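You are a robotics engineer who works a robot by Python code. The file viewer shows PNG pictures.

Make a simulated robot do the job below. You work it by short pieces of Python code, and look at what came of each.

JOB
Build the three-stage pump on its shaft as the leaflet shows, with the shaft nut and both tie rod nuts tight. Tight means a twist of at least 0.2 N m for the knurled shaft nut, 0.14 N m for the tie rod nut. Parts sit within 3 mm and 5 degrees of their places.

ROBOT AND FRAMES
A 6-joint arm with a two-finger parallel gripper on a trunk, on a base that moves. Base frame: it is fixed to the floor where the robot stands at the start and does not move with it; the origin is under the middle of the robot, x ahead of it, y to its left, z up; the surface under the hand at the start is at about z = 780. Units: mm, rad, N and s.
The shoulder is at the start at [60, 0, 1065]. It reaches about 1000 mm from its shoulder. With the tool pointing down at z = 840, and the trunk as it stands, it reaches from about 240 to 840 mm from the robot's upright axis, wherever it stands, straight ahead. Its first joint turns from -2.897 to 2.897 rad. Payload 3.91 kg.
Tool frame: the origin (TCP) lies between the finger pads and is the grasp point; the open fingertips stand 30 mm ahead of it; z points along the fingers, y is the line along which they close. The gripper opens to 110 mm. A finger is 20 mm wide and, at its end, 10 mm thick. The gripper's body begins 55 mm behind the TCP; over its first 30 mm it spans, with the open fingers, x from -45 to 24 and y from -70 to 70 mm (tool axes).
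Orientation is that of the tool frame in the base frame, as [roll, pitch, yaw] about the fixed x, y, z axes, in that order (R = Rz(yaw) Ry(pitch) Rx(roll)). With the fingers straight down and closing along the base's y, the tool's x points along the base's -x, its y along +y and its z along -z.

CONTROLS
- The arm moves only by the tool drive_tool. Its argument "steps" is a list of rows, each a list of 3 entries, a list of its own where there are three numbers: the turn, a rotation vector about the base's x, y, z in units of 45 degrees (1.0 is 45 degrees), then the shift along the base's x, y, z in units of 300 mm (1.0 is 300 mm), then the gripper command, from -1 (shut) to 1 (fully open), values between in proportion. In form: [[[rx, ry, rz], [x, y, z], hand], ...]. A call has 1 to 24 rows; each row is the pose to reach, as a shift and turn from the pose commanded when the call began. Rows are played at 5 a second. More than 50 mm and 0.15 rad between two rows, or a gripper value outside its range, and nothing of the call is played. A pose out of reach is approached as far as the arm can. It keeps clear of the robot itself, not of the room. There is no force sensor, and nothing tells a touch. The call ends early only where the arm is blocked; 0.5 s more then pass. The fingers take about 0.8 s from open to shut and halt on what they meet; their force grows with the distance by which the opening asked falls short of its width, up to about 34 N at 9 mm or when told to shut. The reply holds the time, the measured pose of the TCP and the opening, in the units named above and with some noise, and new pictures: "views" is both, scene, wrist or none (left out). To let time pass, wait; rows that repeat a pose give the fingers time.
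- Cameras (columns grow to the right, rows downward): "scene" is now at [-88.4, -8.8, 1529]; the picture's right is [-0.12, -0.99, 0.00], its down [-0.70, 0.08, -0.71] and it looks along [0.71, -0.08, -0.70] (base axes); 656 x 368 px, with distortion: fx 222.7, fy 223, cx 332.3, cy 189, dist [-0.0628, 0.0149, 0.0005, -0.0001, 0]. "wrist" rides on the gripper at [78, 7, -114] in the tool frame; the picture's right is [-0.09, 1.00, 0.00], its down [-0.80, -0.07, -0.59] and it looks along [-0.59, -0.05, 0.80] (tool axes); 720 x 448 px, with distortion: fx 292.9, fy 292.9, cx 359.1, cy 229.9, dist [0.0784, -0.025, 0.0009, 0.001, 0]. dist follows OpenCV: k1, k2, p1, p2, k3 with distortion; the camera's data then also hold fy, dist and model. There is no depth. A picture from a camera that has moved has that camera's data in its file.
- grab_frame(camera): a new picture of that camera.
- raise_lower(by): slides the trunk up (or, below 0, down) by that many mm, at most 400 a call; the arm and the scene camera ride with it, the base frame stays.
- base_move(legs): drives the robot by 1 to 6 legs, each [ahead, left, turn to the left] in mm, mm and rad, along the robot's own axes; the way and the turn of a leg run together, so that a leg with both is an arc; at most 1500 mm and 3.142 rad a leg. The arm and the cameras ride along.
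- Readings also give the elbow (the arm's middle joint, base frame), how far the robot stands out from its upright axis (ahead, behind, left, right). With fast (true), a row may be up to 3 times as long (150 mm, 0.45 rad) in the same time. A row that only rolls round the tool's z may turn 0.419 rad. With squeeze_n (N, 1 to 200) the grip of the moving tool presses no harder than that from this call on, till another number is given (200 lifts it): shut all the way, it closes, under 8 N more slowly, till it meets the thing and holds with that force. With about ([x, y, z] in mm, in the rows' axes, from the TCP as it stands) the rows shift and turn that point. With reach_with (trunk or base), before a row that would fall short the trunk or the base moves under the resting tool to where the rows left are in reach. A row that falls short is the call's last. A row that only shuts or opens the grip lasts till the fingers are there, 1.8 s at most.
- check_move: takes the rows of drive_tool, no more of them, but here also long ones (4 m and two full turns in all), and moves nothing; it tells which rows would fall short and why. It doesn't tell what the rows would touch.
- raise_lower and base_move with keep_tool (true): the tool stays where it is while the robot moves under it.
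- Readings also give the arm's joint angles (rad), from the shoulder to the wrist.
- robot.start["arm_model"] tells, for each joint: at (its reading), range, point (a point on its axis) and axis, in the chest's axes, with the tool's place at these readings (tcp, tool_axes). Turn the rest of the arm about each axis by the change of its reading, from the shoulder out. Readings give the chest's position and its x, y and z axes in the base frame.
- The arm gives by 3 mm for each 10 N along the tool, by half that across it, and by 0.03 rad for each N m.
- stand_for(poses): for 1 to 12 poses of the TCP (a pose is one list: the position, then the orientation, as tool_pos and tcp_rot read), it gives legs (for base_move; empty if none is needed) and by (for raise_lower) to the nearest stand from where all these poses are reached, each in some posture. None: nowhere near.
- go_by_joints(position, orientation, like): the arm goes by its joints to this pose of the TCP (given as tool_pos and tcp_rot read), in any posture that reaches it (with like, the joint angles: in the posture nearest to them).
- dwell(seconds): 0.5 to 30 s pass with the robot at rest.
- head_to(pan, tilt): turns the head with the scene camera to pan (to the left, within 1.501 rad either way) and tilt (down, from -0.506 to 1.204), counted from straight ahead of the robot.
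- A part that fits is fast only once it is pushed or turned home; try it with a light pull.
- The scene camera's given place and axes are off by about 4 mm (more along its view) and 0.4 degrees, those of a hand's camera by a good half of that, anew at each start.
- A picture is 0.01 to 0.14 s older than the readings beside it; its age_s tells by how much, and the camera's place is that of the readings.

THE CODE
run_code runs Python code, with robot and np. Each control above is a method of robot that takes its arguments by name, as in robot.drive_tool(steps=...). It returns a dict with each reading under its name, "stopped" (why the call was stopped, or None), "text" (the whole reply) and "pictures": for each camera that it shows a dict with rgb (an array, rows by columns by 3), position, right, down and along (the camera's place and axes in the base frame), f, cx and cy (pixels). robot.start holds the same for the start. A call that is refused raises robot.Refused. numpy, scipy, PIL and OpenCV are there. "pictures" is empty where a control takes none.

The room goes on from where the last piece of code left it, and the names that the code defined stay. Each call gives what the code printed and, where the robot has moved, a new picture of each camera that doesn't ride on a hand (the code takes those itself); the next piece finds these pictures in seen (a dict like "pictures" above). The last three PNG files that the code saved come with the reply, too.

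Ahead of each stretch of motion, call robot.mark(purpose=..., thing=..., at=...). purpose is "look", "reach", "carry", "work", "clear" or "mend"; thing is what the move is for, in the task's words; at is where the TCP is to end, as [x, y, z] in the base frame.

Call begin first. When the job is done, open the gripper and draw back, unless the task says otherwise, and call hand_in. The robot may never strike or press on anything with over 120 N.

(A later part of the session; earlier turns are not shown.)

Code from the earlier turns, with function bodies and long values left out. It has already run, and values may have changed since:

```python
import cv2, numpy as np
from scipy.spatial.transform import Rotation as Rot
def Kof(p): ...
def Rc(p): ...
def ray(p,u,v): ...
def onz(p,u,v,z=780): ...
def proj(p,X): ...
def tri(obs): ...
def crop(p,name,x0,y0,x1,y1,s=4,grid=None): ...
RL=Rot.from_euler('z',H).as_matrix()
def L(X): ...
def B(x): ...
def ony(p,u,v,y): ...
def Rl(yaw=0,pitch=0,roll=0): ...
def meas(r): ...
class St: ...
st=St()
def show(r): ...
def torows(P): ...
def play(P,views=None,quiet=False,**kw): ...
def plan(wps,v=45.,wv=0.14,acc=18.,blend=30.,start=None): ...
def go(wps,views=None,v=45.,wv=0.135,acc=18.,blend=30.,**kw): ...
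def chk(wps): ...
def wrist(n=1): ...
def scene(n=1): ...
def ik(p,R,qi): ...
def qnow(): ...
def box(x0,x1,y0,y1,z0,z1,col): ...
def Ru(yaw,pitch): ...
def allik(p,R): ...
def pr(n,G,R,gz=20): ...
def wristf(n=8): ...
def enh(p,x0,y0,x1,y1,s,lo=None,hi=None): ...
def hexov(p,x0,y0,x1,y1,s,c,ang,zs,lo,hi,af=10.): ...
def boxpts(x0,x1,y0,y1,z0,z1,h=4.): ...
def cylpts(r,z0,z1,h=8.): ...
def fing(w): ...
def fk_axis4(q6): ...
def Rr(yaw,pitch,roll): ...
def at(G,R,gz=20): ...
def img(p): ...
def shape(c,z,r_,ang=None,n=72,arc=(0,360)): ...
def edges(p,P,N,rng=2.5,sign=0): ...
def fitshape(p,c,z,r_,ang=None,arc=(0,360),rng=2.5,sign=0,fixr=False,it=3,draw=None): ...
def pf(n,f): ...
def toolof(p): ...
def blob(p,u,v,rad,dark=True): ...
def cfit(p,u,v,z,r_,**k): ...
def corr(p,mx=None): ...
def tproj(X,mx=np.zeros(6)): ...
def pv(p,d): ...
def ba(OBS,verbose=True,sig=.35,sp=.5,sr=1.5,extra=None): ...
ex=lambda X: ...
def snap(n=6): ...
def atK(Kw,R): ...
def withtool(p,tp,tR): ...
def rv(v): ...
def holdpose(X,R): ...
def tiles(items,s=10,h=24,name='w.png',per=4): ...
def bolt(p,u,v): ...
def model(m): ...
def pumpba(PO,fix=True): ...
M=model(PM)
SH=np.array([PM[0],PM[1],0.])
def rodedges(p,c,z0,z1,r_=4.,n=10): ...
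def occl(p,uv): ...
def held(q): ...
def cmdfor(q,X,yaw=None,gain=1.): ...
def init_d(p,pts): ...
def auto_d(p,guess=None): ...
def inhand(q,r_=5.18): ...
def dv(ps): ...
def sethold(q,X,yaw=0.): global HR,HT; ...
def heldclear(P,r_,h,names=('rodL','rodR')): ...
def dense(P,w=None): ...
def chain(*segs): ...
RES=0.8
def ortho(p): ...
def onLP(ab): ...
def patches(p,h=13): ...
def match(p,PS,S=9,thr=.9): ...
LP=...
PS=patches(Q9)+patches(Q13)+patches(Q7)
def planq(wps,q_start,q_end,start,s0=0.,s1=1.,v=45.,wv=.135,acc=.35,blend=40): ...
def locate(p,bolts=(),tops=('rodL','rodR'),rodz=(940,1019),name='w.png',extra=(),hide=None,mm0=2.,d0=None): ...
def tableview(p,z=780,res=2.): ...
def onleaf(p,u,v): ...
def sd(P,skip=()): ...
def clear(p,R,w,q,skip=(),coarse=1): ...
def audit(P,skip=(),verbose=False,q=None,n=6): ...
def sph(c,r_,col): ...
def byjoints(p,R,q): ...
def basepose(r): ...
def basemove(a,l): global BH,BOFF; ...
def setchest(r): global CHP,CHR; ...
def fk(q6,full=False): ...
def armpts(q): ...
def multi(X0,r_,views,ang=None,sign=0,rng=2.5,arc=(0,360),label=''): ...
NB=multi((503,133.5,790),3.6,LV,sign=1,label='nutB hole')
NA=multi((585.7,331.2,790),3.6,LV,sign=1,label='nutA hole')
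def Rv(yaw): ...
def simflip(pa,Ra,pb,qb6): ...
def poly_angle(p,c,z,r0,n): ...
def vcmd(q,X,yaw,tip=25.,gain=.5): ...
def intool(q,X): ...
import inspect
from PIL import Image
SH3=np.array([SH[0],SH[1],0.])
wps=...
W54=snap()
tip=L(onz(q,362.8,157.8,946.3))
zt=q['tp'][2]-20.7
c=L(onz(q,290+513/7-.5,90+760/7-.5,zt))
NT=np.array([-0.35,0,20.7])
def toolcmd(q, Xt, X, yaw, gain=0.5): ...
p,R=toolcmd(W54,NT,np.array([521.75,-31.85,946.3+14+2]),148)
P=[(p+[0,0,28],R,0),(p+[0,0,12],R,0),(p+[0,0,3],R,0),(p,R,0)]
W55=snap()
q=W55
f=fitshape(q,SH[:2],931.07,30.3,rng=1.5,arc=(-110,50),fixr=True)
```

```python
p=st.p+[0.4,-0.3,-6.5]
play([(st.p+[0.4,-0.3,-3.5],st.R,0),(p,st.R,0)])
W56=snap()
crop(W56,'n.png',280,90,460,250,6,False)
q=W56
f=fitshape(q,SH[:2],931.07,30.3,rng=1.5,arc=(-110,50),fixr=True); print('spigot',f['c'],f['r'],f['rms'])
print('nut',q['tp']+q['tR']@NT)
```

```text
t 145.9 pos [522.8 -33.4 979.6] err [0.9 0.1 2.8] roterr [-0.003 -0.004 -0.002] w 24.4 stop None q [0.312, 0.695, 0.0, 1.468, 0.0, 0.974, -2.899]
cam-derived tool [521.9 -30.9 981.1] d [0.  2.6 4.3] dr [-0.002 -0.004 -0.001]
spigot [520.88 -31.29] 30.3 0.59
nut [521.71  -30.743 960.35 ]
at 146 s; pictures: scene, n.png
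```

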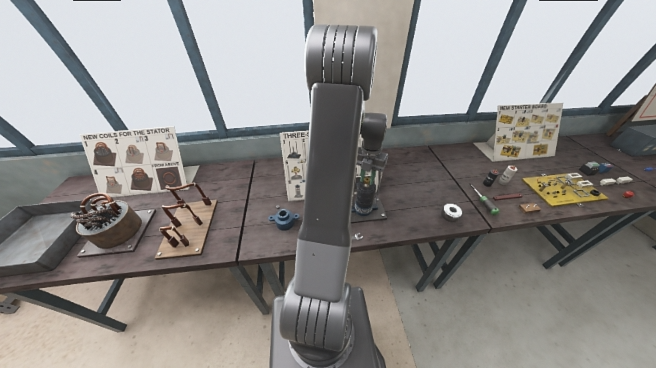

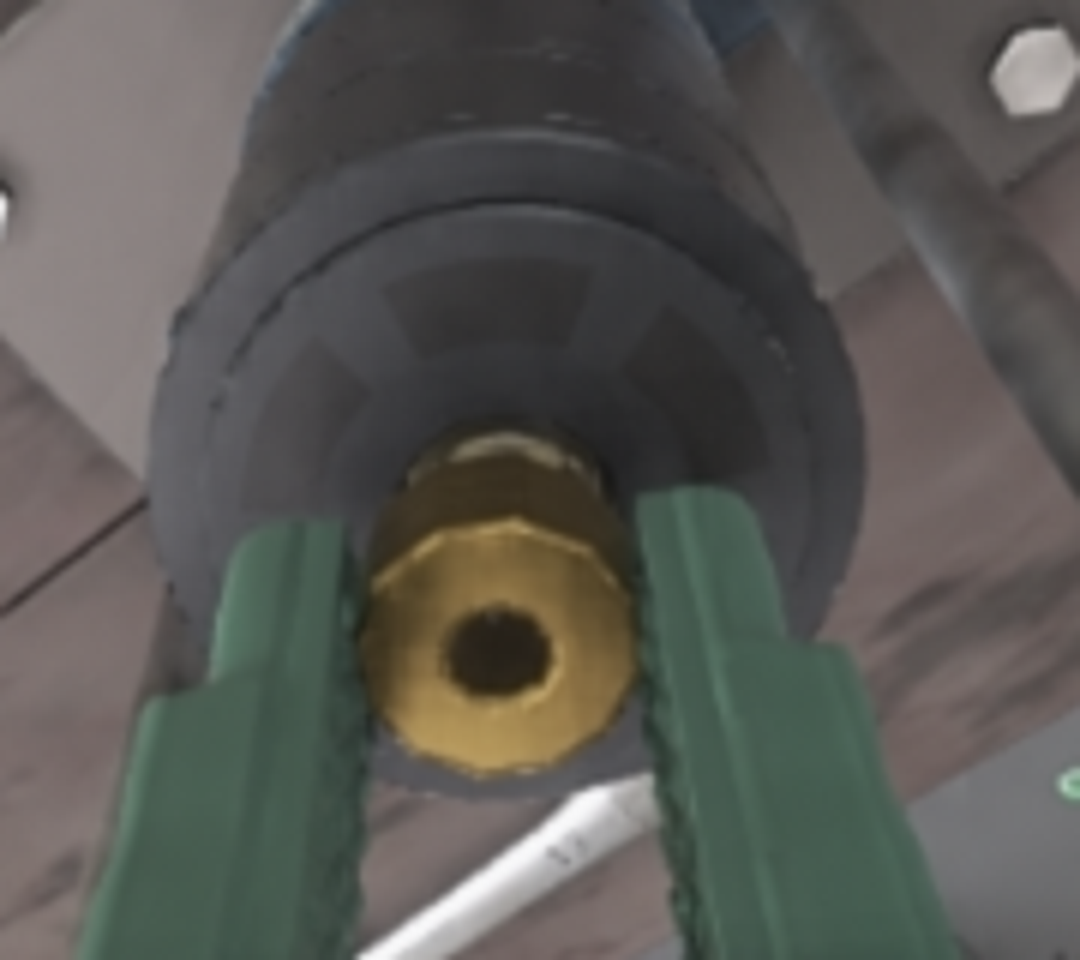

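```python
for nm in ('W54','W55','W56'):
    q=globals()[nm]
    try:
        Q=locate(q,bolts=('bRN','bLF','bRF'),tops=(('rodR',) if nm=='W54' else ()),rodz=(830,1000),name='w.png')
        globals()['Q'+nm[1:]]=Q
        print(nm,'nut',Q['tp']+Q['tR']@NT, Q['tR'][:,2])
        f=fitshape(Q,SH[:2],931.07,30.3,rng=1.5,arc=(-110,50)); print('  spigot',f['c'],f['r'],f['rms'])
    except Exception as e:
        import traceback; traceback.print_exc()
```

```text
Traceback (most recent call last):
  File "code111", line 5, in <module>
    Q=locate(q,bolts=('bRN','bLF','bRF'),tops=(('rodR',) if nm=='W54' else ()),rodz=(830,1000),name='w.png')
  File "code60", line 5, in locate
    m=match(pv(p,d),PS)
  File "code43", line 17, in match
    G,ok=ortho(p);out=[]
         ~~~~~^^^
  File "code43", line 5, in ortho
    a,b=np.meshgrid(np.arange(NA)*RES,np.arange(NB)*RES);X=LP['o']+a[...,None]*LP['ea']+b[...,None]*LP['eb']
                    ~~~~~~~~~^^^^
ValueError: The truth value of an array with more than one element is ambiguous. Use a.any() or a.all()
Traceback (most recent call last):
  File "code111", line 5, in <module>
    Q=locate(q,bolts=('bRN','bLF','bRF'),tops=(('rodR',) if nm=='W54' else ()),rodz=(830,1000),name='w.png')
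  File "code60", line 5, in locate
    m=match(pv(p,d),PS)
  File "code43", line 17, in match
    G,ok=ortho(p);out=[]
         ~~~~~^^^
  File "code43", line 5, in ortho
    a,b=np.meshgrid(np.arange(NA)*RES,np.arange(NB)*RES);X=LP['o']+a[...,None]*LP['ea']+b[...,None]*LP['eb']
                    ~~~~~~~~~^^^^
ValueError: The truth value of an array with more than one element is ambiguous. Use a.any() or a.all()
Traceback (most recent call last):
  File "code111", line 5, in <module>
    Q=locate(q,bolts=('bRN','bLF','bRF'),tops=(('rodR',) if nm=='W54' else ()),rodz=(830,1000),name='w.png')
  File "code60", line 5, in locate
    m=match(pv(p,d),PS)
  File "code43", line 17, in match
    G,ok=ortho(p);out=[]
         ~~~~~^^^
  File "code43", line 5, in ortho
    a,b=np.meshgrid(np.arange(NA)*RES,np.arange(NB)*RES);X=LP['o']+a[...,None]*LP['ea']+b[...,None]*LP['eb']
                    ~~~~~~~~~^^^^
ValueError: The truth value of an array with more than one element is ambiguous. Use a.any() or a.all()
at 146 s; pictures: none, as the robot has not moved
```

```python
NUTA=np.array(NA); NUTB=np.array(NB)
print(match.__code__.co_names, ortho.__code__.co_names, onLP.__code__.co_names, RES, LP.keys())
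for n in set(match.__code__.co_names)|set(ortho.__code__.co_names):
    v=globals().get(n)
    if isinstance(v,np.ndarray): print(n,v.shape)
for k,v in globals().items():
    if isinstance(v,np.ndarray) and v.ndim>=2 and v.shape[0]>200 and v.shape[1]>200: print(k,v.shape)
print(type(PS), len(PS))
```

```text
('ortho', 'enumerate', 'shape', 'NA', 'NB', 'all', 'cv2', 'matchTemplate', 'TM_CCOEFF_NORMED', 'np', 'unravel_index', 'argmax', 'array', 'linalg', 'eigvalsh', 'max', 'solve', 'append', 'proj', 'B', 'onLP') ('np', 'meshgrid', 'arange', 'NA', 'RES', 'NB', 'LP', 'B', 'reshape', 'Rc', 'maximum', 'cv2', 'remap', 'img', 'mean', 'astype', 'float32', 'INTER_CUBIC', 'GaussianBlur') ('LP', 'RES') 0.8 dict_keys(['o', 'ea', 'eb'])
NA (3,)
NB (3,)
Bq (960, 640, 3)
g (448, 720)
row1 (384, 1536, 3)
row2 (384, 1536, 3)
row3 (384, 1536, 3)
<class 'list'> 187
at 146 s; pictures: none, as the robot has not moved
```

```python
print([type(x) for x in PS[0]], [ (x.shape if hasattr(x,'shape') else x) for x in PS[0]])
ab=np.array([[x for x in s if np.isscalar(x)] for s in PS]); print(ab.min(0),ab.max(0))
NA,NB=int(430/RES),int(310/RES)
print(NA,NB)
for nm in ('W54','W55','W56'):
    q=globals()[nm]
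    try:
        Q=locate(q,bolts=('bRN','bLF','bRF'),tops=(('rodR',) if nm=='W54' else ()),rodz=(830,1000),name='w.png')
        globals()['Q'+nm[1:]]=Q
        print(nm,'nut',Q['tp']+Q['tR']@NT, Q['tR'][:,2])
        f=fitshape(Q,SH[:2],931.07,30.3,rng=1.5,arc=(-110,50)); print('  spigot',f['c'],f['r'],f['rms'])
    except Exception as e:
        import traceback; traceback.print_exc()
```

```text
[<class 'tuple'>, <class 'numpy.ndarray'>] [(np.int64(403), np.int64(104)), (27, 27)]
[] []
537 387
locate leaf 73 [ 2.6 -0.5  0.5 -2.9  6.9 -0.7] all [ 1.6 -0.1  1.  -4.4  4.1 -1.5] n 100 med res 0.22
W54 nut [ 523.336  -31.936 1002.141] [-0.002 -0.005 -1.   ]
  spigot [522.9  -33.41] 29.89 0.41
locate leaf 73 [ 2.8 -0.3  0.1 -1.8  4.3 -0.1] all [ 3.  -0.2  0.2 -2.1  4.6  0.2] n 83 med res 0.24
W55 nut [522.793 -32.364 964.034] [-0.005 -0.004 -1.   ]
  spigot [523.32 -33.49] 30.15 0.53
locate leaf 73 [ 3.6 -1.4 -0.6 -3.   7.5  0. ] all [ 3.9 -1.4 -0.9 -2.4  7.8  0.5] n 78 med res 0.2
W56 nut [524.498 -32.512 959.847] [-0.005 -0.004 -1.   ]
  spigot [523.19 -33.37] 30.4 0.51
at 146 s; pictures: w.png
```

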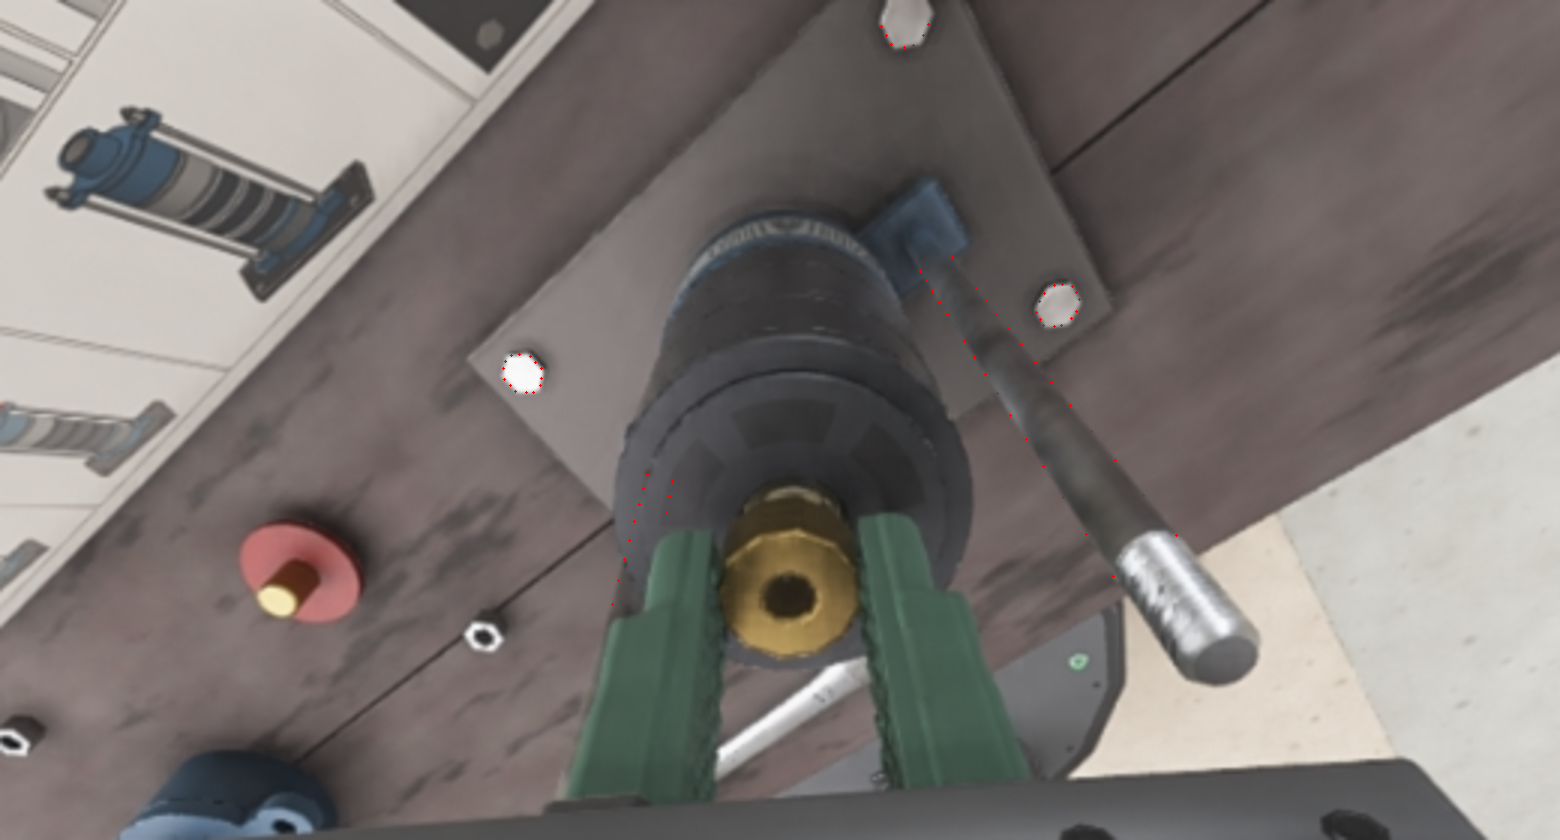

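```python
from scipy.optimize import least_squares
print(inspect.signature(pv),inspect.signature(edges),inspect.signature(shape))
for nm in ('W54','W55','W56'):
    q=globals()[nm]
    uv=proj(q,B(M['rodR']))[0]; print(nm,uv)
    crop(q,nm+'.png',int(uv[0])-40,int(uv[1])-50,int(uv[0])+40,int(uv[1])+30,10,False)
    f=fitshape(q,M['rodR'][:2],1023.2,3.5,rng=1.0); print(f['c'],f['r'],f['rms'],f['uv'])
```

```text
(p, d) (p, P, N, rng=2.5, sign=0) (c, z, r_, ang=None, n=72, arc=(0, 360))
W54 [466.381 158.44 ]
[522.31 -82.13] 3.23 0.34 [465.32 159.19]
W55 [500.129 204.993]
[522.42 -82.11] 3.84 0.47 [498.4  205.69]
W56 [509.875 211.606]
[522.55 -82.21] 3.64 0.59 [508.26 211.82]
at 146 s; pictures: W54.png, W55.png, W56.png
```

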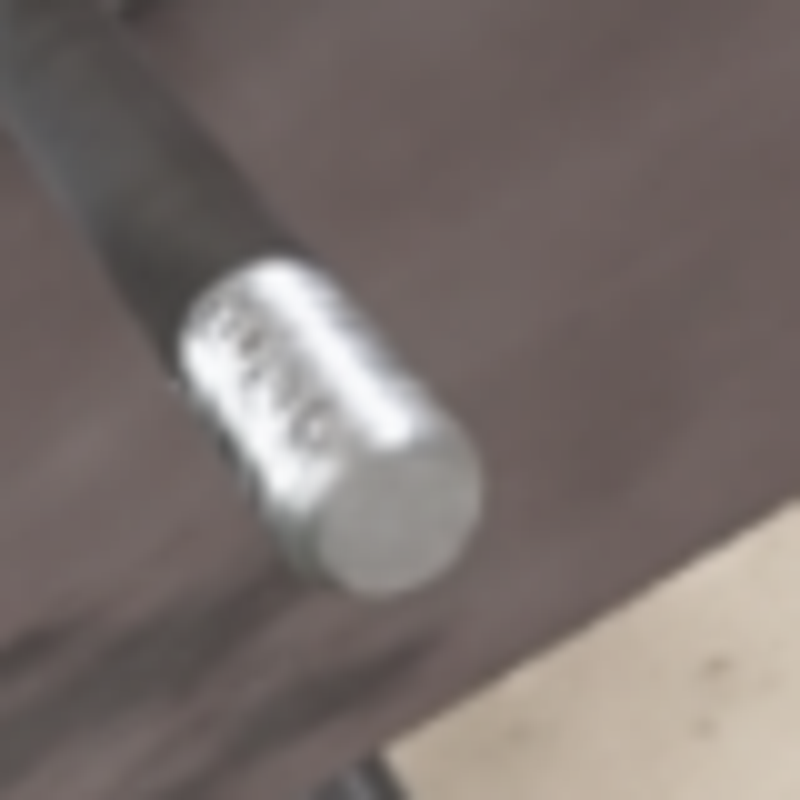

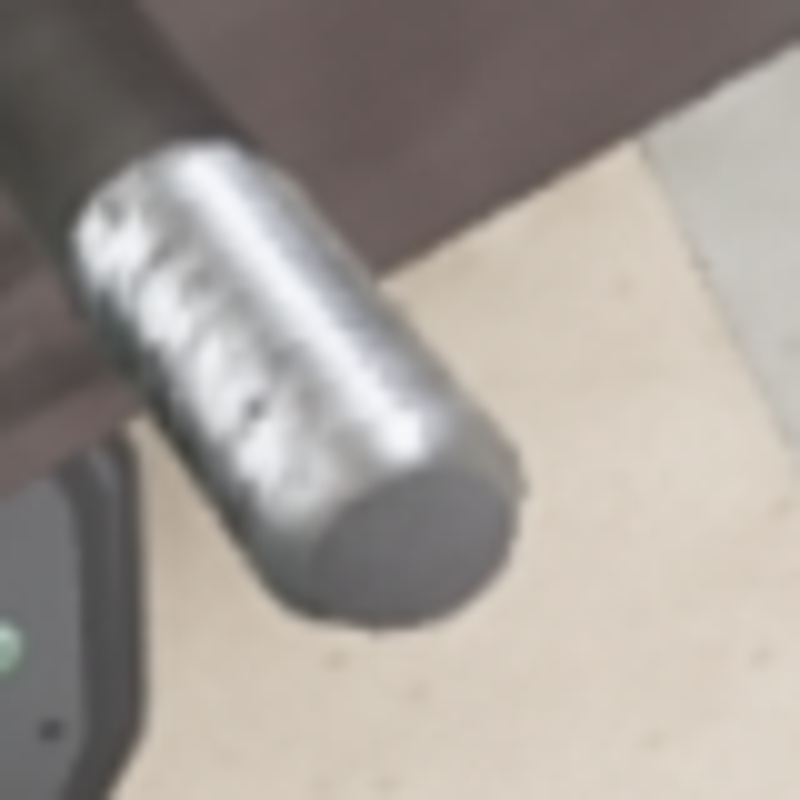

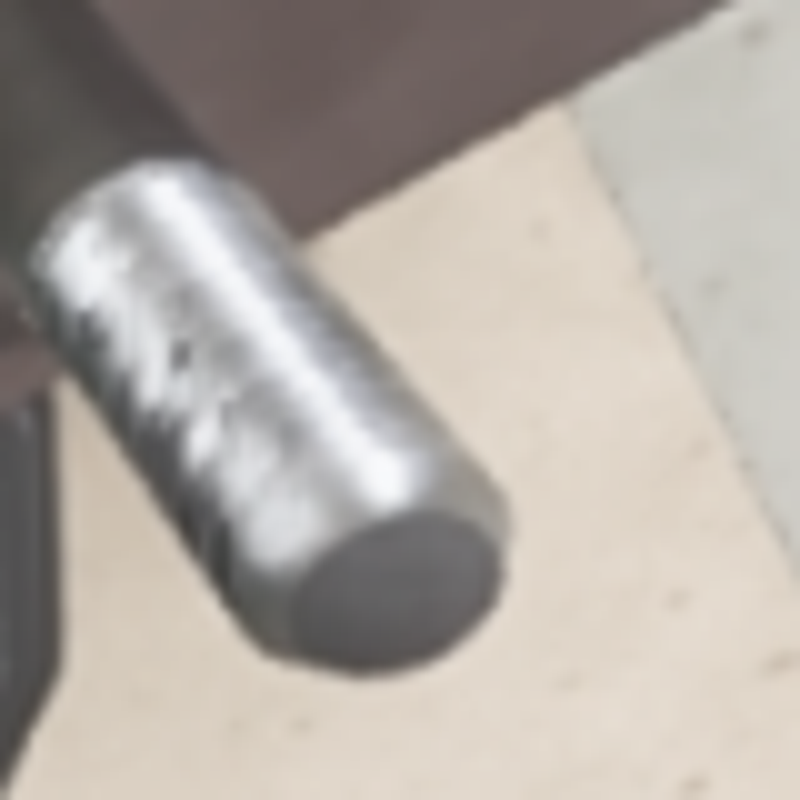

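```python
def shiftp(q,d):
    # picture with the tool pose shifted by d[:3] (local mm) and turned by d[3:] (mrad) about the TCP
    o=dict(q); Rd=Rot.from_rotvec(RL@np.array(d[3:6])/1000).as_matrix() if len(d)>3 else np.eye(3)
    tb=B(q['tp']); 
    o['position']=tb+Rd@(np.array(q['position'])-tb)+RL@np.array(d[:3])
    for k in ('right','down','along'): o[k]=Rd@np.array(q[k])
    o['tp']=q['tp']+np.array(d[:3]); o['tR']=RL.T@Rd@RL@q['tR']
    return o
print(np.round(RL,3), L(B(np.array([1.,2,3]))+RL@np.array([1.,0,0])))
rt={'W54':(465.7,159.3),'W55':(500.8,208.2),'W56':(508.3,219.7)}
RT=L(onz(W54,*rt['W54'],1023.2)); print(RT)
def circ_pts(q,c,z,r,arc,rng=1.5,sign=0):
    Pn=shape(np.array(c),z,r,n=72,arc=arc)
    return Pn
e=edges(W54,*shape(np.array([521.87,-32.27]),931.07,30.3,n=8,arc=(-110,50)),rng=1.5)
print(type(e),[np.shape(x) for x in e] if isinstance(e,tuple) else np.shape(e)); print(e)
```

```text
[[ 0.844 -0.536  0.   ]
 [ 0.536  0.844  0.   ]
 [ 0.     0.     1.   ]] [2. 2. 3.]
[ 522.177  -82.226 1023.2  ]
<class 'tuple'> [(8, 2), (8, 2), (8,)]
(array([[404.453, 136.206],
       [398.465, 122.499],
       [387.881, 111.355],
       [373.732, 103.938],
       [357.477, 103.601],
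       [341.503, 107.491],
       [330.318, 119.084],
       [323.081, 132.418]]), array([[ 0.979, -0.206],
       [ 0.838, -0.546],
       [ 0.579, -0.816],
       [ 0.237, -0.972],
       [-0.136, -0.991],
       [-0.487, -0.873],
       [-0.77 , -0.638],
       [-0.947, -0.321]]), array([14.971, 22.988, 16.121, 35.082, 26.966, 30.057, 26.609,  2.903],
      dtype=float32))
at 146 s; pictures: none, as the robot has not moved
```

```python
def circ_edges(q,c,z,r,arc,rng=1.8,sign=-1,n=60,thr=6):
    uv,nn,s=edges(q,*shape(np.array(c[:2]),z,r,n=n,arc=arc),rng=rng,sign=sign)
    return uv[np.abs(s)>thr]
def circ_res(q,uv,c,z,r):
    X=np.array([L(onz(q,u,v,z))[:2] for u,v in uv]); return np.linalg.norm(X-np.array(c[:2]),axis=1)-r
uv=circ_edges(W54,(521.87,-32.27),931.07,30.3,(-130,70))
so=least_squares(lambda x:circ_res(W54,uv,x[:2],931.07,x[2]),[521.8,-32.2,30.3],loss='cauchy',f_scale=0.15); print(so.x,len(uv),np.median(abs(so.fun)))
SP=so.x
bl={k:fitshape(W54,M[k][:2],792.84,6.15,rng=2.5,sign=-1,fixr=True)['c'] for k in ('bLF','bRN')}; print(bl)
for nm,c0 in (('W55',(521.13,-32.6)),('W56',(520.88,-31.29))):
    q=globals()[nm]
    uv=circ_edges(q,c0,931.07,30.3,(-120,60))
    bu={k:fitshape(q,M[k][:2],792.84,6.15,rng=3,sign=-1,fixr=True)['uv'] for k in bl}
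    def res(d):
        o=shiftp(q,d)
        r=[circ_res(o,uv,SP[:2],931.07,SP[2])/0.2/3]
        r.append((proj(o,B(RT))[0]-rt[nm])/0.4)
        for k in bl: r.append((proj(o,B(np.r_[bl[k],792.84]))[0]-bu[k])/0.3)
        r.append(np.array(d[3:])/2); r.append(np.array(d[:3])/2)
        return np.concatenate(r)
    so=least_squares(res,np.zeros(6),loss='soft_l1',diff_step=None); o=shiftp(q,so.x)
    print(nm,so.x,len(uv),np.round(so.fun[len(uv):],1),'nut',o['tp']+o['tR']@NT)
```

```text
[521.931 -32.447  30.115] 49 0.1248566925994119
{'bLF': array([566.15,  43.88]), 'bRN': array([ 477.8 , -106.35])}
W55 [ 0.736  0.247 -0.211  1.965 -2.066  0.681] 40 [ 0.6 -0.9  0.1 -0.6 -0.2 -0.9  1.  -1.   0.3  0.4  0.1 -0.1] nut [521.22  -31.537 963.451]
W56 [ 1.016 -0.9   -1.155  1.401 -0.536  0.534] 38 [ 0.7 -1.5  0.3 -0.9  0.1 -0.6  0.7 -0.3  0.3  0.5 -0.4 -0.6] nut [522.737 -31.614 959.196]
at 146 s; pictures: none, as the robot has not moved
```

```python
def rollP(p,R,ang,w,step=0.41,ease=True):
    # pure roll about the tool's own z by ang (rad, + = clockwise from above)
    n=int(np.ceil(abs(ang)/step))+(1 if ease else 0)
    inc=np.ones(n)
    if ease and n>2: inc[0]=inc[-1]=0.5
    a=np.cumsum(inc)/inc.sum()*ang
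    return [(np.array(p,float),R@Rot.from_rotvec([0,0,x]).as_matrix(),w) for x in a]
p=st.p+[-0.8,-0.1,0]
for z,w in ((979,25),(971,34)):
    audit(rollP([p[0],p[1],z],st.R,np.radians(330),w))
P=[(p,st.R,0)]+rollP(p,st.R,np.radians(330),0)
robot.mark(purpose="work",thing="knurled shaft nut",at=B(p).tolist())
play(P)
W57=snap()
crop(W57,'n.png',280,90,460,250,6,False)
print(st.last['text'])
```

```text
rows 16 q end [ 18.  40.  84.  -0.  56. 164.] maxstep [ 0.  0.  0.  0.  0. 22.] lim margin [146.  78.  68. 164.  59.   8.] min|q5| 56.0
{'fing-shaft': 7.6, 'body-rodR': 10.5, 'body-rodL': 10.5, 'fing-rodR': 15.8, 'fing-stack': 17.0, 'fing-rodL': 17.8}
rows 16 q end [ 18.  41.  85.  -0.  55. 164.] maxstep [ 0.  0.  0.  0.  0. 22.] lim margin [146.  77.  67. 164.  60.   8.] min|q5| 55.0
{'body-rodR': 2.5, 'body-rodL': 2.5, 'fing-stack': 9.0, 'fing-rodR': 11.5, 'fing-shaft': 11.7, 'fing-rodL': 13.5}
t 149.7 pos [522.3 -34.4 977.6] err [ 1.2 -0.8  0.8] roterr [0.005 0.003 0.002] w 24.4 stop None q [0.316, 0.696, 0.0, 1.47, 0.005, 0.979, 2.85]
cam-derived tool [520.9 -32.5 977.5] d [-0.2  1.1  0.8] dr [0.005 0.001 0.002]
clock: 149.7
tool_pos: [692.0, -186.3, 977.6]
tcp_rot: [-3.136, 0.004, 0.533]
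grip_width: 24.4
joint angles: [0.316, 0.696, 0.0, 1.47, 0.005, 0.979, 2.85]
elbow: [413.1, -190.2, 1428.3]
joints allow a turn about the tool's z of: [0.175, -5.76]
trunk travel left (down, up): [-480.0, 60.0]
robot x, y, heading: [129.6, -274.7, 0.559]
stands out: [626.0, 280.0, 280.0, 280.0]
chest position: [131.7, -277.7, 1064.1]
chest axes: [[0.8473, 0.5312, -0.0012], [-0.5312, 0.8473, 0.0008], [0.0014, 0.0, 1.0]]
head pan, tilt: [-0.117, 0.777]
at 150 s; pictures: scene, n.png
```

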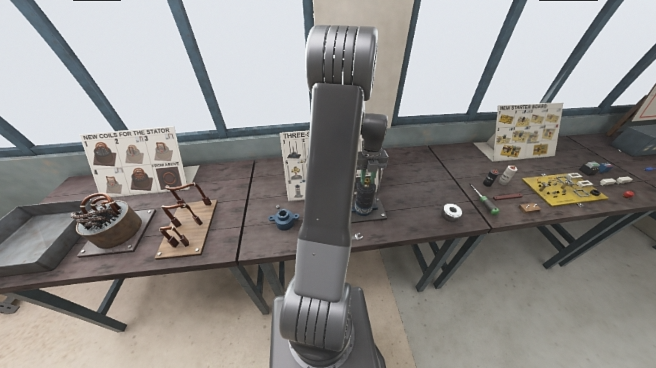

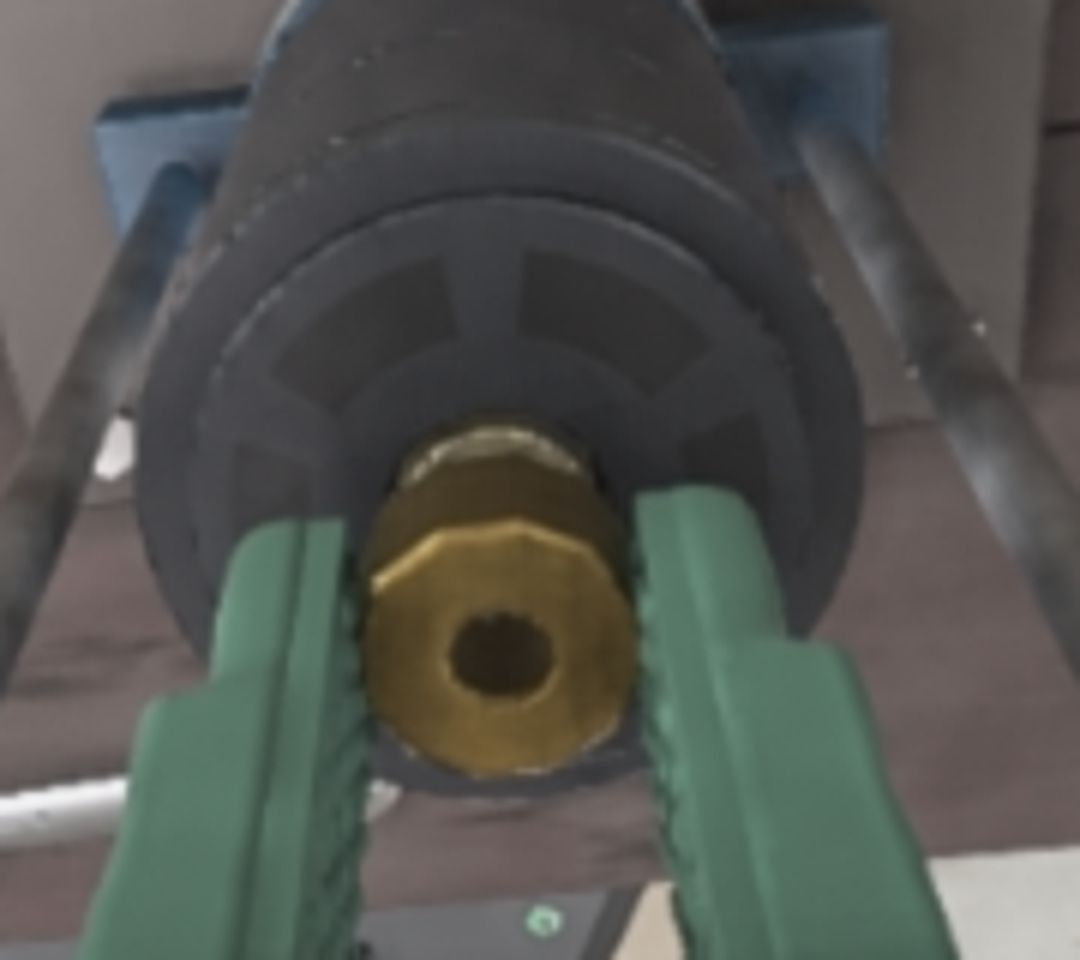

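```python
p0=st.p.copy()
play([(p0+[0,0,4],st.R,0)])
W58=snap()
crop(W58,'n.png',280,90,460,250,6,False)
for q in (W57,W58):
    uv=proj(q,B(M['rodR']))[0]; print(uv,proj(q,B(M['rodL']))[0])
import cv2
def imshift(a,b,x0,y0,x1,y1):
    A=np.float32(a['rgb']).mean(2)[y0:y1,x0:x1]; Bm=np.float32(b['rgb']).mean(2)[y0:y1,x0:x1]
    w=np.eye(2,3,dtype=np.float32)
    _,w=cv2.findTransformECC(A,Bm,w,cv2.MOTION_TRANSLATION,(3,100,1e-6),None,1); return w[:,2]
print('diffuser shift px',imshift(W57,W58,320,108,410,155),'nut',imshift(W57,W58,340,170,388,222))
Image.fromarray(np.clip(W58['rgb'],0,255).astype(np.uint8)).resize((1440,896),Image.LANCZOS).save('w.png')
```

```text
t 150.2 pos [521.2 -33.4 981.2] err [0.  0.2 0.4] roterr [0.005 0.002 0.003] w 24.4 stop None q [0.316, 0.691, 0.0, 1.466, 0.005, 0.988, 2.848]
cam-derived tool [520.5 -31.5 983.3] d [-0.7  2.1  2.6] dr [0.006 0.003 0.006]
[518.966 281.524] [223.041 307.026]
[514.431 268.17 ] [231.193 292.722]
diffuser shift px [-0.615 -0.44 ] nut [ 0.155 -0.272]
at 150 s; pictures: scene, n.png, w.png
```

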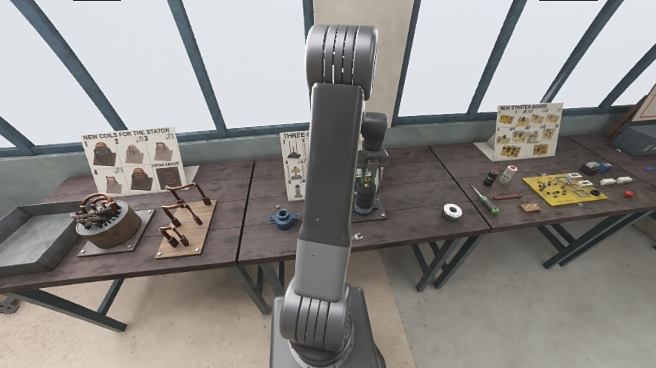

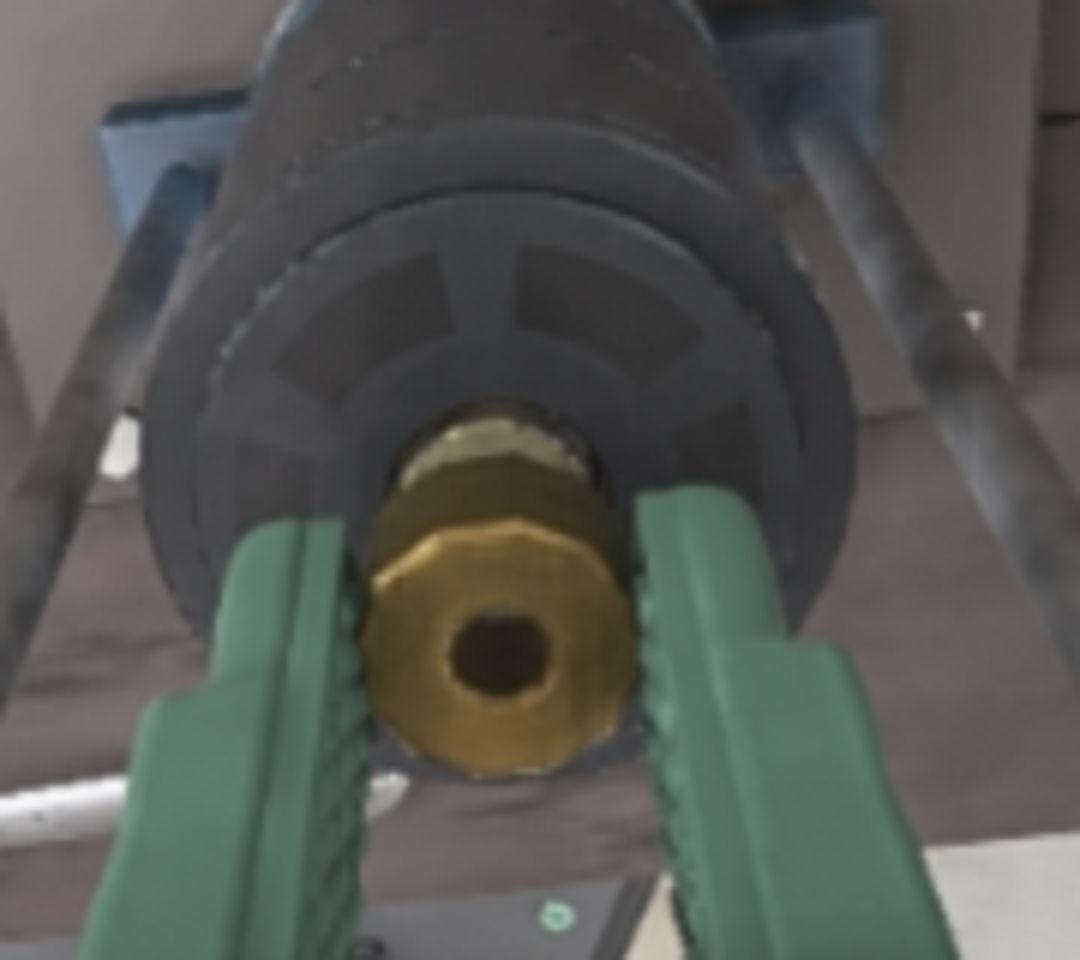

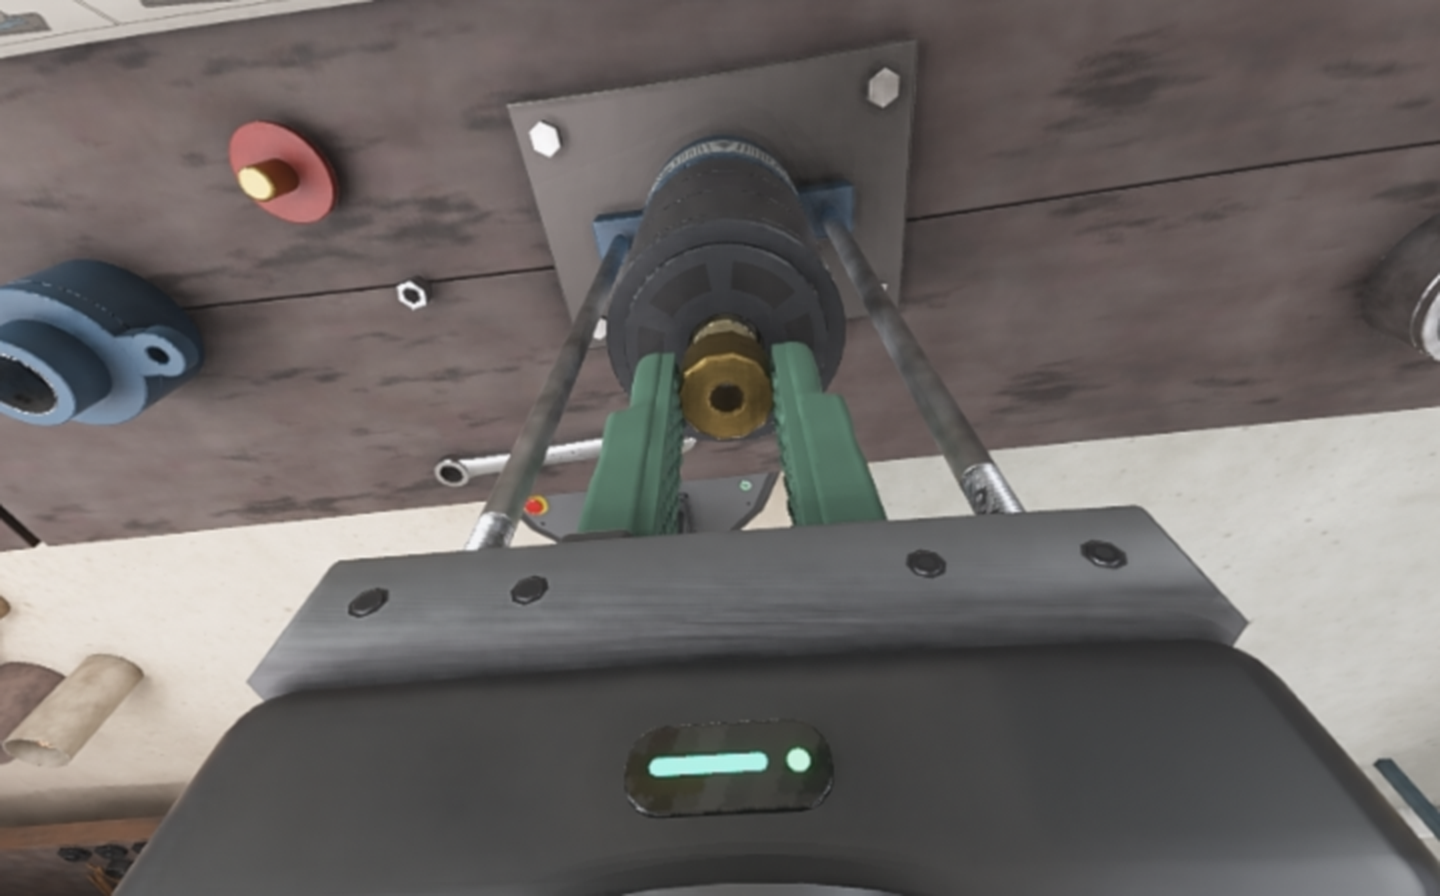

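```python
p=p0+[0,0,-3.5]
play([(p0,st.R,0),(p,st.R,0)])
W59=snap()
crop(W59,'n.png',280,90,460,250,6,False)
def depth(q,c0=None,arc=None,nm=''):
    # tool pose relative to the diffuser's top from its two rims
    a0=np.degrees(np.arctan2(q['tR'][1,0],q['tR'][0,0]))
    c0=np.array(SP[:2]) if c0 is None else np.array(c0)
    f=fitshape(q,c0,931.07,30.1,rng=2.0,arc=(a0-80,a0+80),fixr=True)
    uv=circ_edges(q,f['c'],931.07,30.1,(a0-95,a0+95),rng=1.3)
    uo=circ_edges(q,f['c'],927.5,36.3,(a0+55,a0+105),sign=0,n=20); uo2=circ_edges(q,f['c'],927.5,36.3,(a0-105,a0-55),sign=0,n=20)
    uo=np.vstack([uo,uo2])
    so=least_squares(lambda x:circ_res(q,uo,x[:2],927.5,x[2]),[*f['c'],36.3],loss='cauchy',f_scale=0.2)
    s2=least_squares(lambda x:circ_res(q,uv,x[:2],931.07,x[2]),[*f['c'],30.1],loss='cauchy',f_scale=0.15)
    hz=L(q['position'])[2]-931
    print(nm,'tp',q['tp'],'spigot',s2.x,'outer',so.x,'z by spigot',q['tp'][2]-(s2.x[2]/30.115-1)*hz,'by outer',q['tp'][2]-(so.x[2]/36.3-1)*hz)
for nm in ('W54','W55','W56','W57','W58','W59'): depth(globals()[nm],nm=nm)
```

```text
t 151.1 pos [521.6 -34.5 974.3] err [ 0.4 -0.9  1. ] roterr [0.006 0.003 0.005] w 24.4 stop None q [0.316, 0.702, 0.0, 1.471, 0.003, 0.972, 2.848]
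cam-derived tool [520.  -33.4 973.6] d [-1.1  0.2  0.3] dr [0.005 0.002 0.007]
W54 tp [ 522.476  -31.464 1021.748] spigot [522.004 -32.504  30.075] outer [521.587 -31.953  36.674] z by spigot 1022.0191945578833 by outer 1019.6403536946632
W55 tp [520.752 -31.976 984.362] spigot [521.093 -32.994  30.13 ] outer [520.52  -32.287  36.641] z by spigot 984.2810945047225 by outer 982.793633653129
W56 tp [521.944 -30.901 981.051] spigot [520.477 -31.582  30.294] outer [520.074 -30.85   36.815] z by spigot 980.0753563434528 by outer 978.722718708901
W57 tp [520.945 -32.474 977.537] spigot [521.579 -32.59   30.483] outer [520.76  -32.485  36.658] z by spigot 975.5820877258582 by outer 975.9598514471414
W58 tp [520.473 -31.497 983.347] spigot [519.564 -31.243  30.66 ] outer [518.454 -31.21   37.166] z by spigot 980.3460364582699 by outer 979.3928378609141
W59 tp [520.012 -33.405 973.58 ] spigot [521.    -33.491  30.315] outer [520.298 -33.314  36.388] z by spigot 972.5450480266986 by outer 973.1996078384259
at 151 s; pictures: scene, n.png
```

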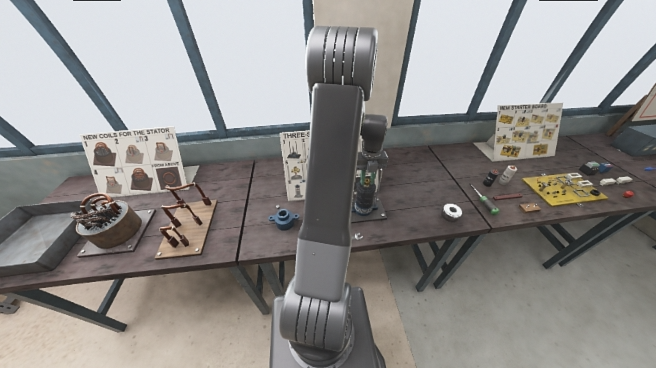

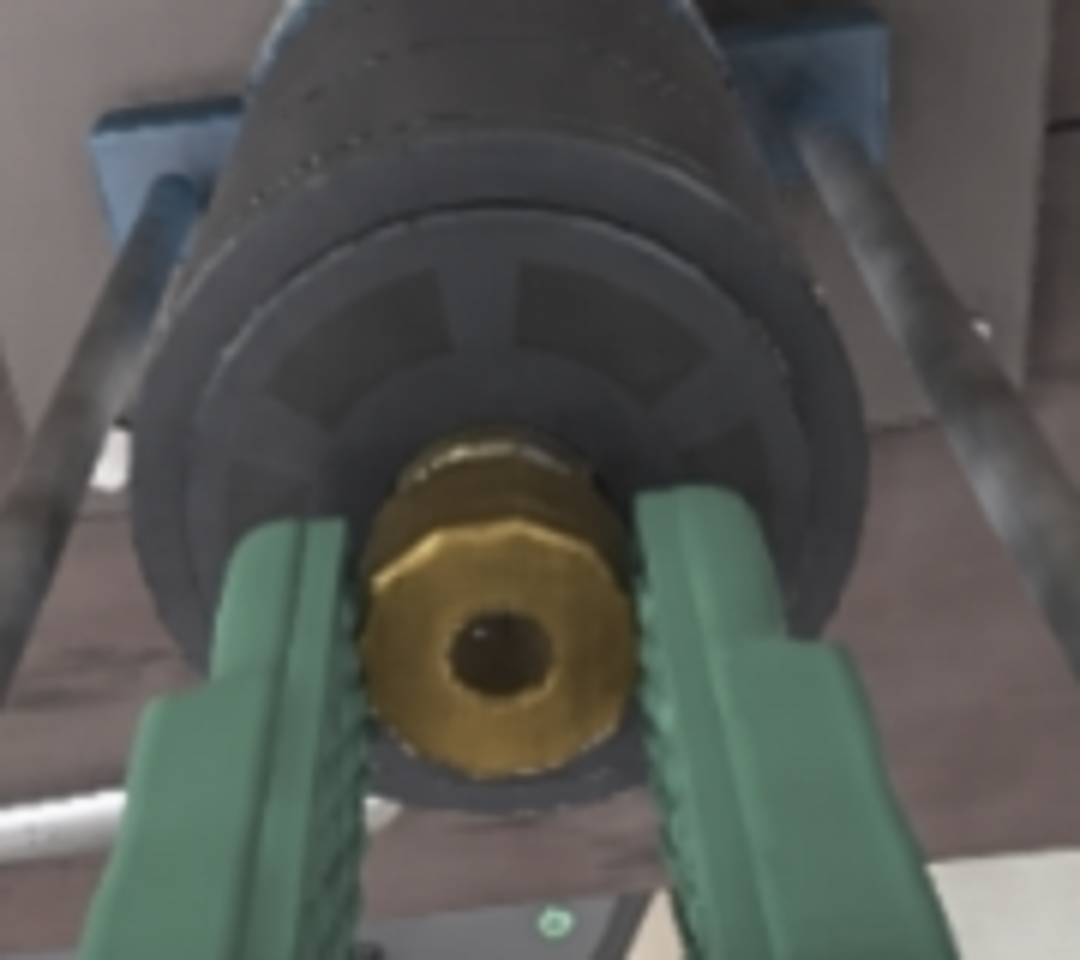

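```python
p=st.p.copy()
robot.mark(purpose="work",thing="knurled shaft nut",at=B(p).tolist())
P=[(p,st.R,34)]+rollP(p,st.R,-np.radians(330),34)
play(P)
W60=snap()
crop(W60,'n.png',280,90,460,250,6,False)
depth(W60,nm='W60')
```

```text
t 155.4 pos [521.6 -32.9 973.6] err [0.4 0.6 0.3] roterr [-0.002 -0.002  0.004] w 34.5 stop None q [0.314, 0.7, 0.0, 1.478, -0.002, 0.96, -2.904]
cam-derived tool [520.4 -32.1 973. ] d [-0.7  1.4 -0.2] dr [-0.001 -0.001  0.005]
W60 tp [520.399 -32.147 973.048] spigot [521.213 -33.549  29.964] outer [520.695 -32.764  36.367] z by spigot 973.831549970775 by outer 972.7611810865286
at 155 s; pictures: scene, n.png
```

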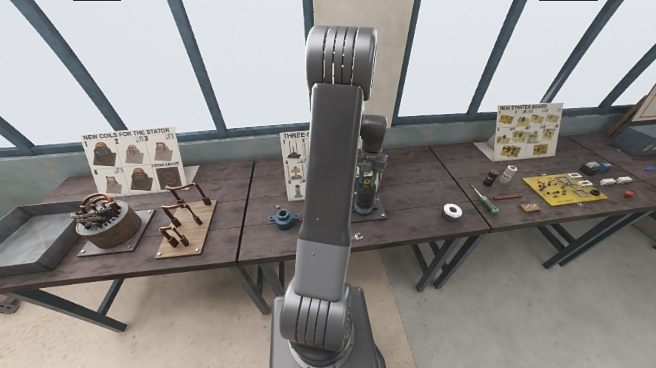

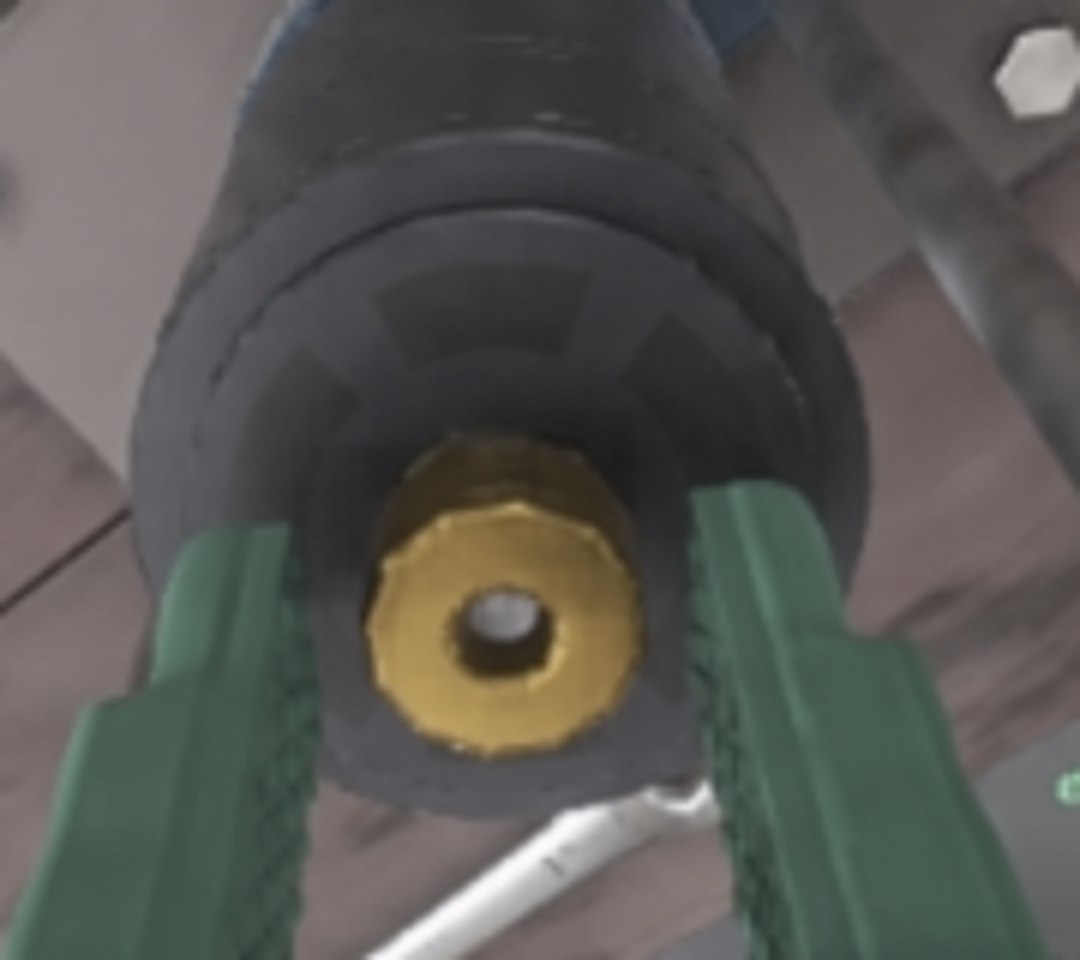

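```python
q=W60
def nutz(q,z0=949,r_true=12.4):
    uv=proj(q,B(q['tp']+q['tR']@np.array([0,0,q['tp'][2]-z0])))[0]
    return uv
f=fitshape(q,(521.0,-33.1),949,12.4,rng=2,sign=-1); print(f['c'],f['r'],intool(q,np.r_[f['c'],949]))
p=st.p+[0,-0.2,-0.3]
p2=p+[0,0,-1.6]
P=[(p,st.R,0),(p,st.R,0),(p2,st.R,0)]+rollP(p2,st.R,np.radians(330),0)
play(P)
W61=snap()
crop(W61,'n.png',280,90,460,250,6,False)
depth(W61,nm='W61')
```

```text
[520.22 -32.58] 12.21 [ 0.061  0.448 24.048]
t 160.0 pos [521.9 -33.2 972.2] err [0.8 0.6 0.8] roterr [0.003 0.001 0.002] w 24.3 stop None q [0.316, 0.705, 0.0, 1.473, 0.003, 0.965, 2.852]
cam-derived tool [519.3 -33.5 973.6] d [-1.8  0.2  2.3] dr [0.003 0.002 0.003]
W61 tp [519.318 -33.512 973.624] spigot [519.014 -33.178  31.116] outer [518.754 -33.194  36.847] z by spigot 968.4290967165418 by outer 971.2690218114818
at 160 s; pictures: scene, n.png
```

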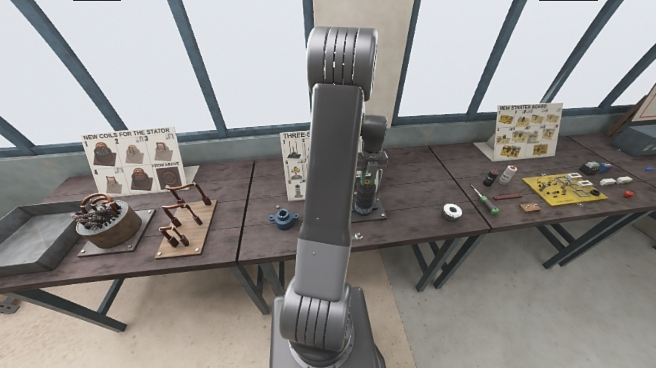

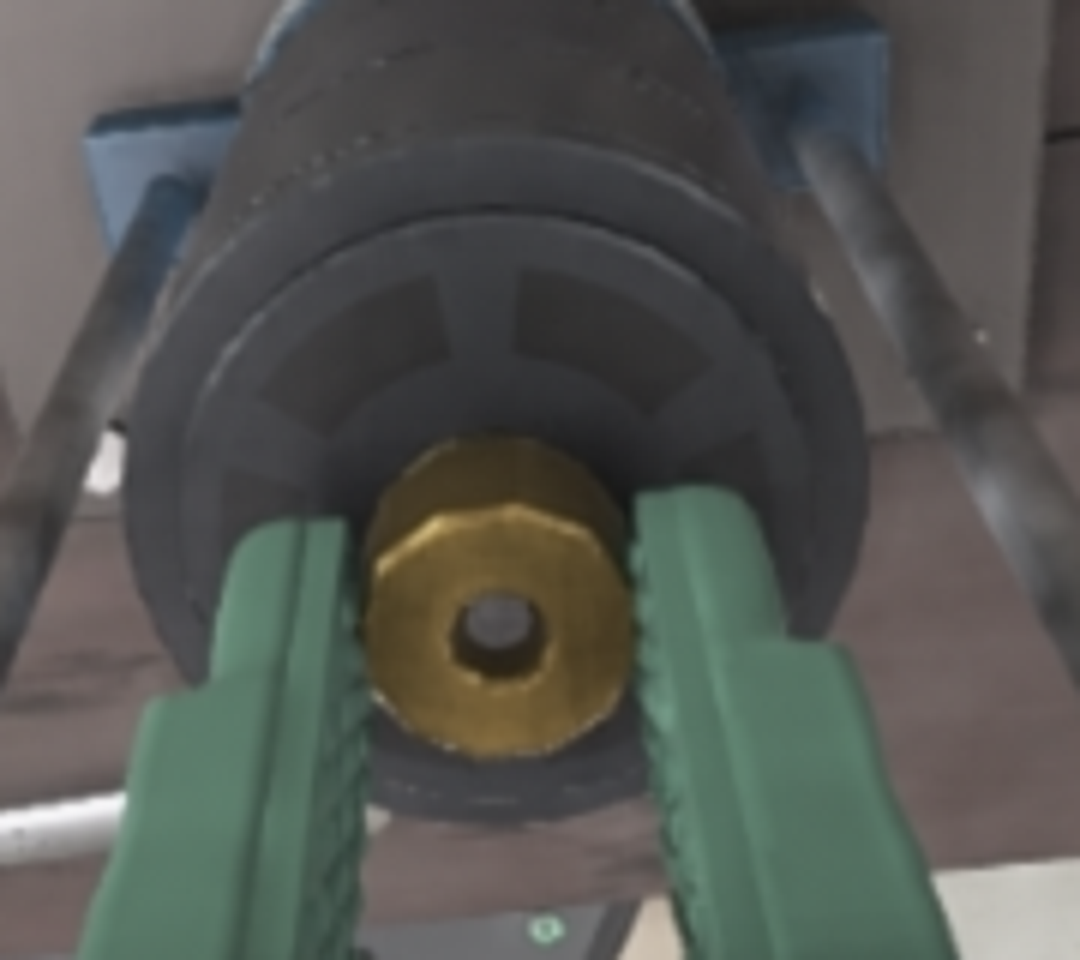

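```python
p=st.p+[0,0,0.8]
P=[(p,st.R,34)]+rollP(p,st.R,-np.radians(330),34)
play(P)
W62=snap()
depth(W62,nm='W62')
def side(ims,name,box,s):
    x0,y0,x1,y1=box
    out=[Image.fromarray(np.clip(w['rgb'],0,255).astype(np.uint8)).crop(box).resize(((x1-x0)*s,(y1-y0)*s),Image.BICUBIC) for w in ims]
    o=Image.new('RGB',(sum(i.width for i in out),out[0].height)); x=0
    for i in out: o.paste(i,(x,0)); x+=i.width
    o.save(name)
side([W60,W62],'n.png',(334,152,394,222),12)
```

```text
t 164.2 pos [522.6 -33.6 973. ] err [1.5 0.2 0.8] roterr [-0.002  0.001  0.002] w 34.4 stop None q [0.314, 0.705, 0.0, 1.473, 0.0, 0.965, -2.902]
cam-derived tool [520.8 -32.1 974.7] d [-0.3  1.7  2.5] dr [-0.     0.003  0.003]
W62 tp [520.833 -32.065 974.677] spigot [520.222 -32.406  30.468] outer [519.527 -31.414  37.073] z by spigot 972.8368076760546 by outer 971.328893512078
at 164 s; pictures: scene, n.png
```

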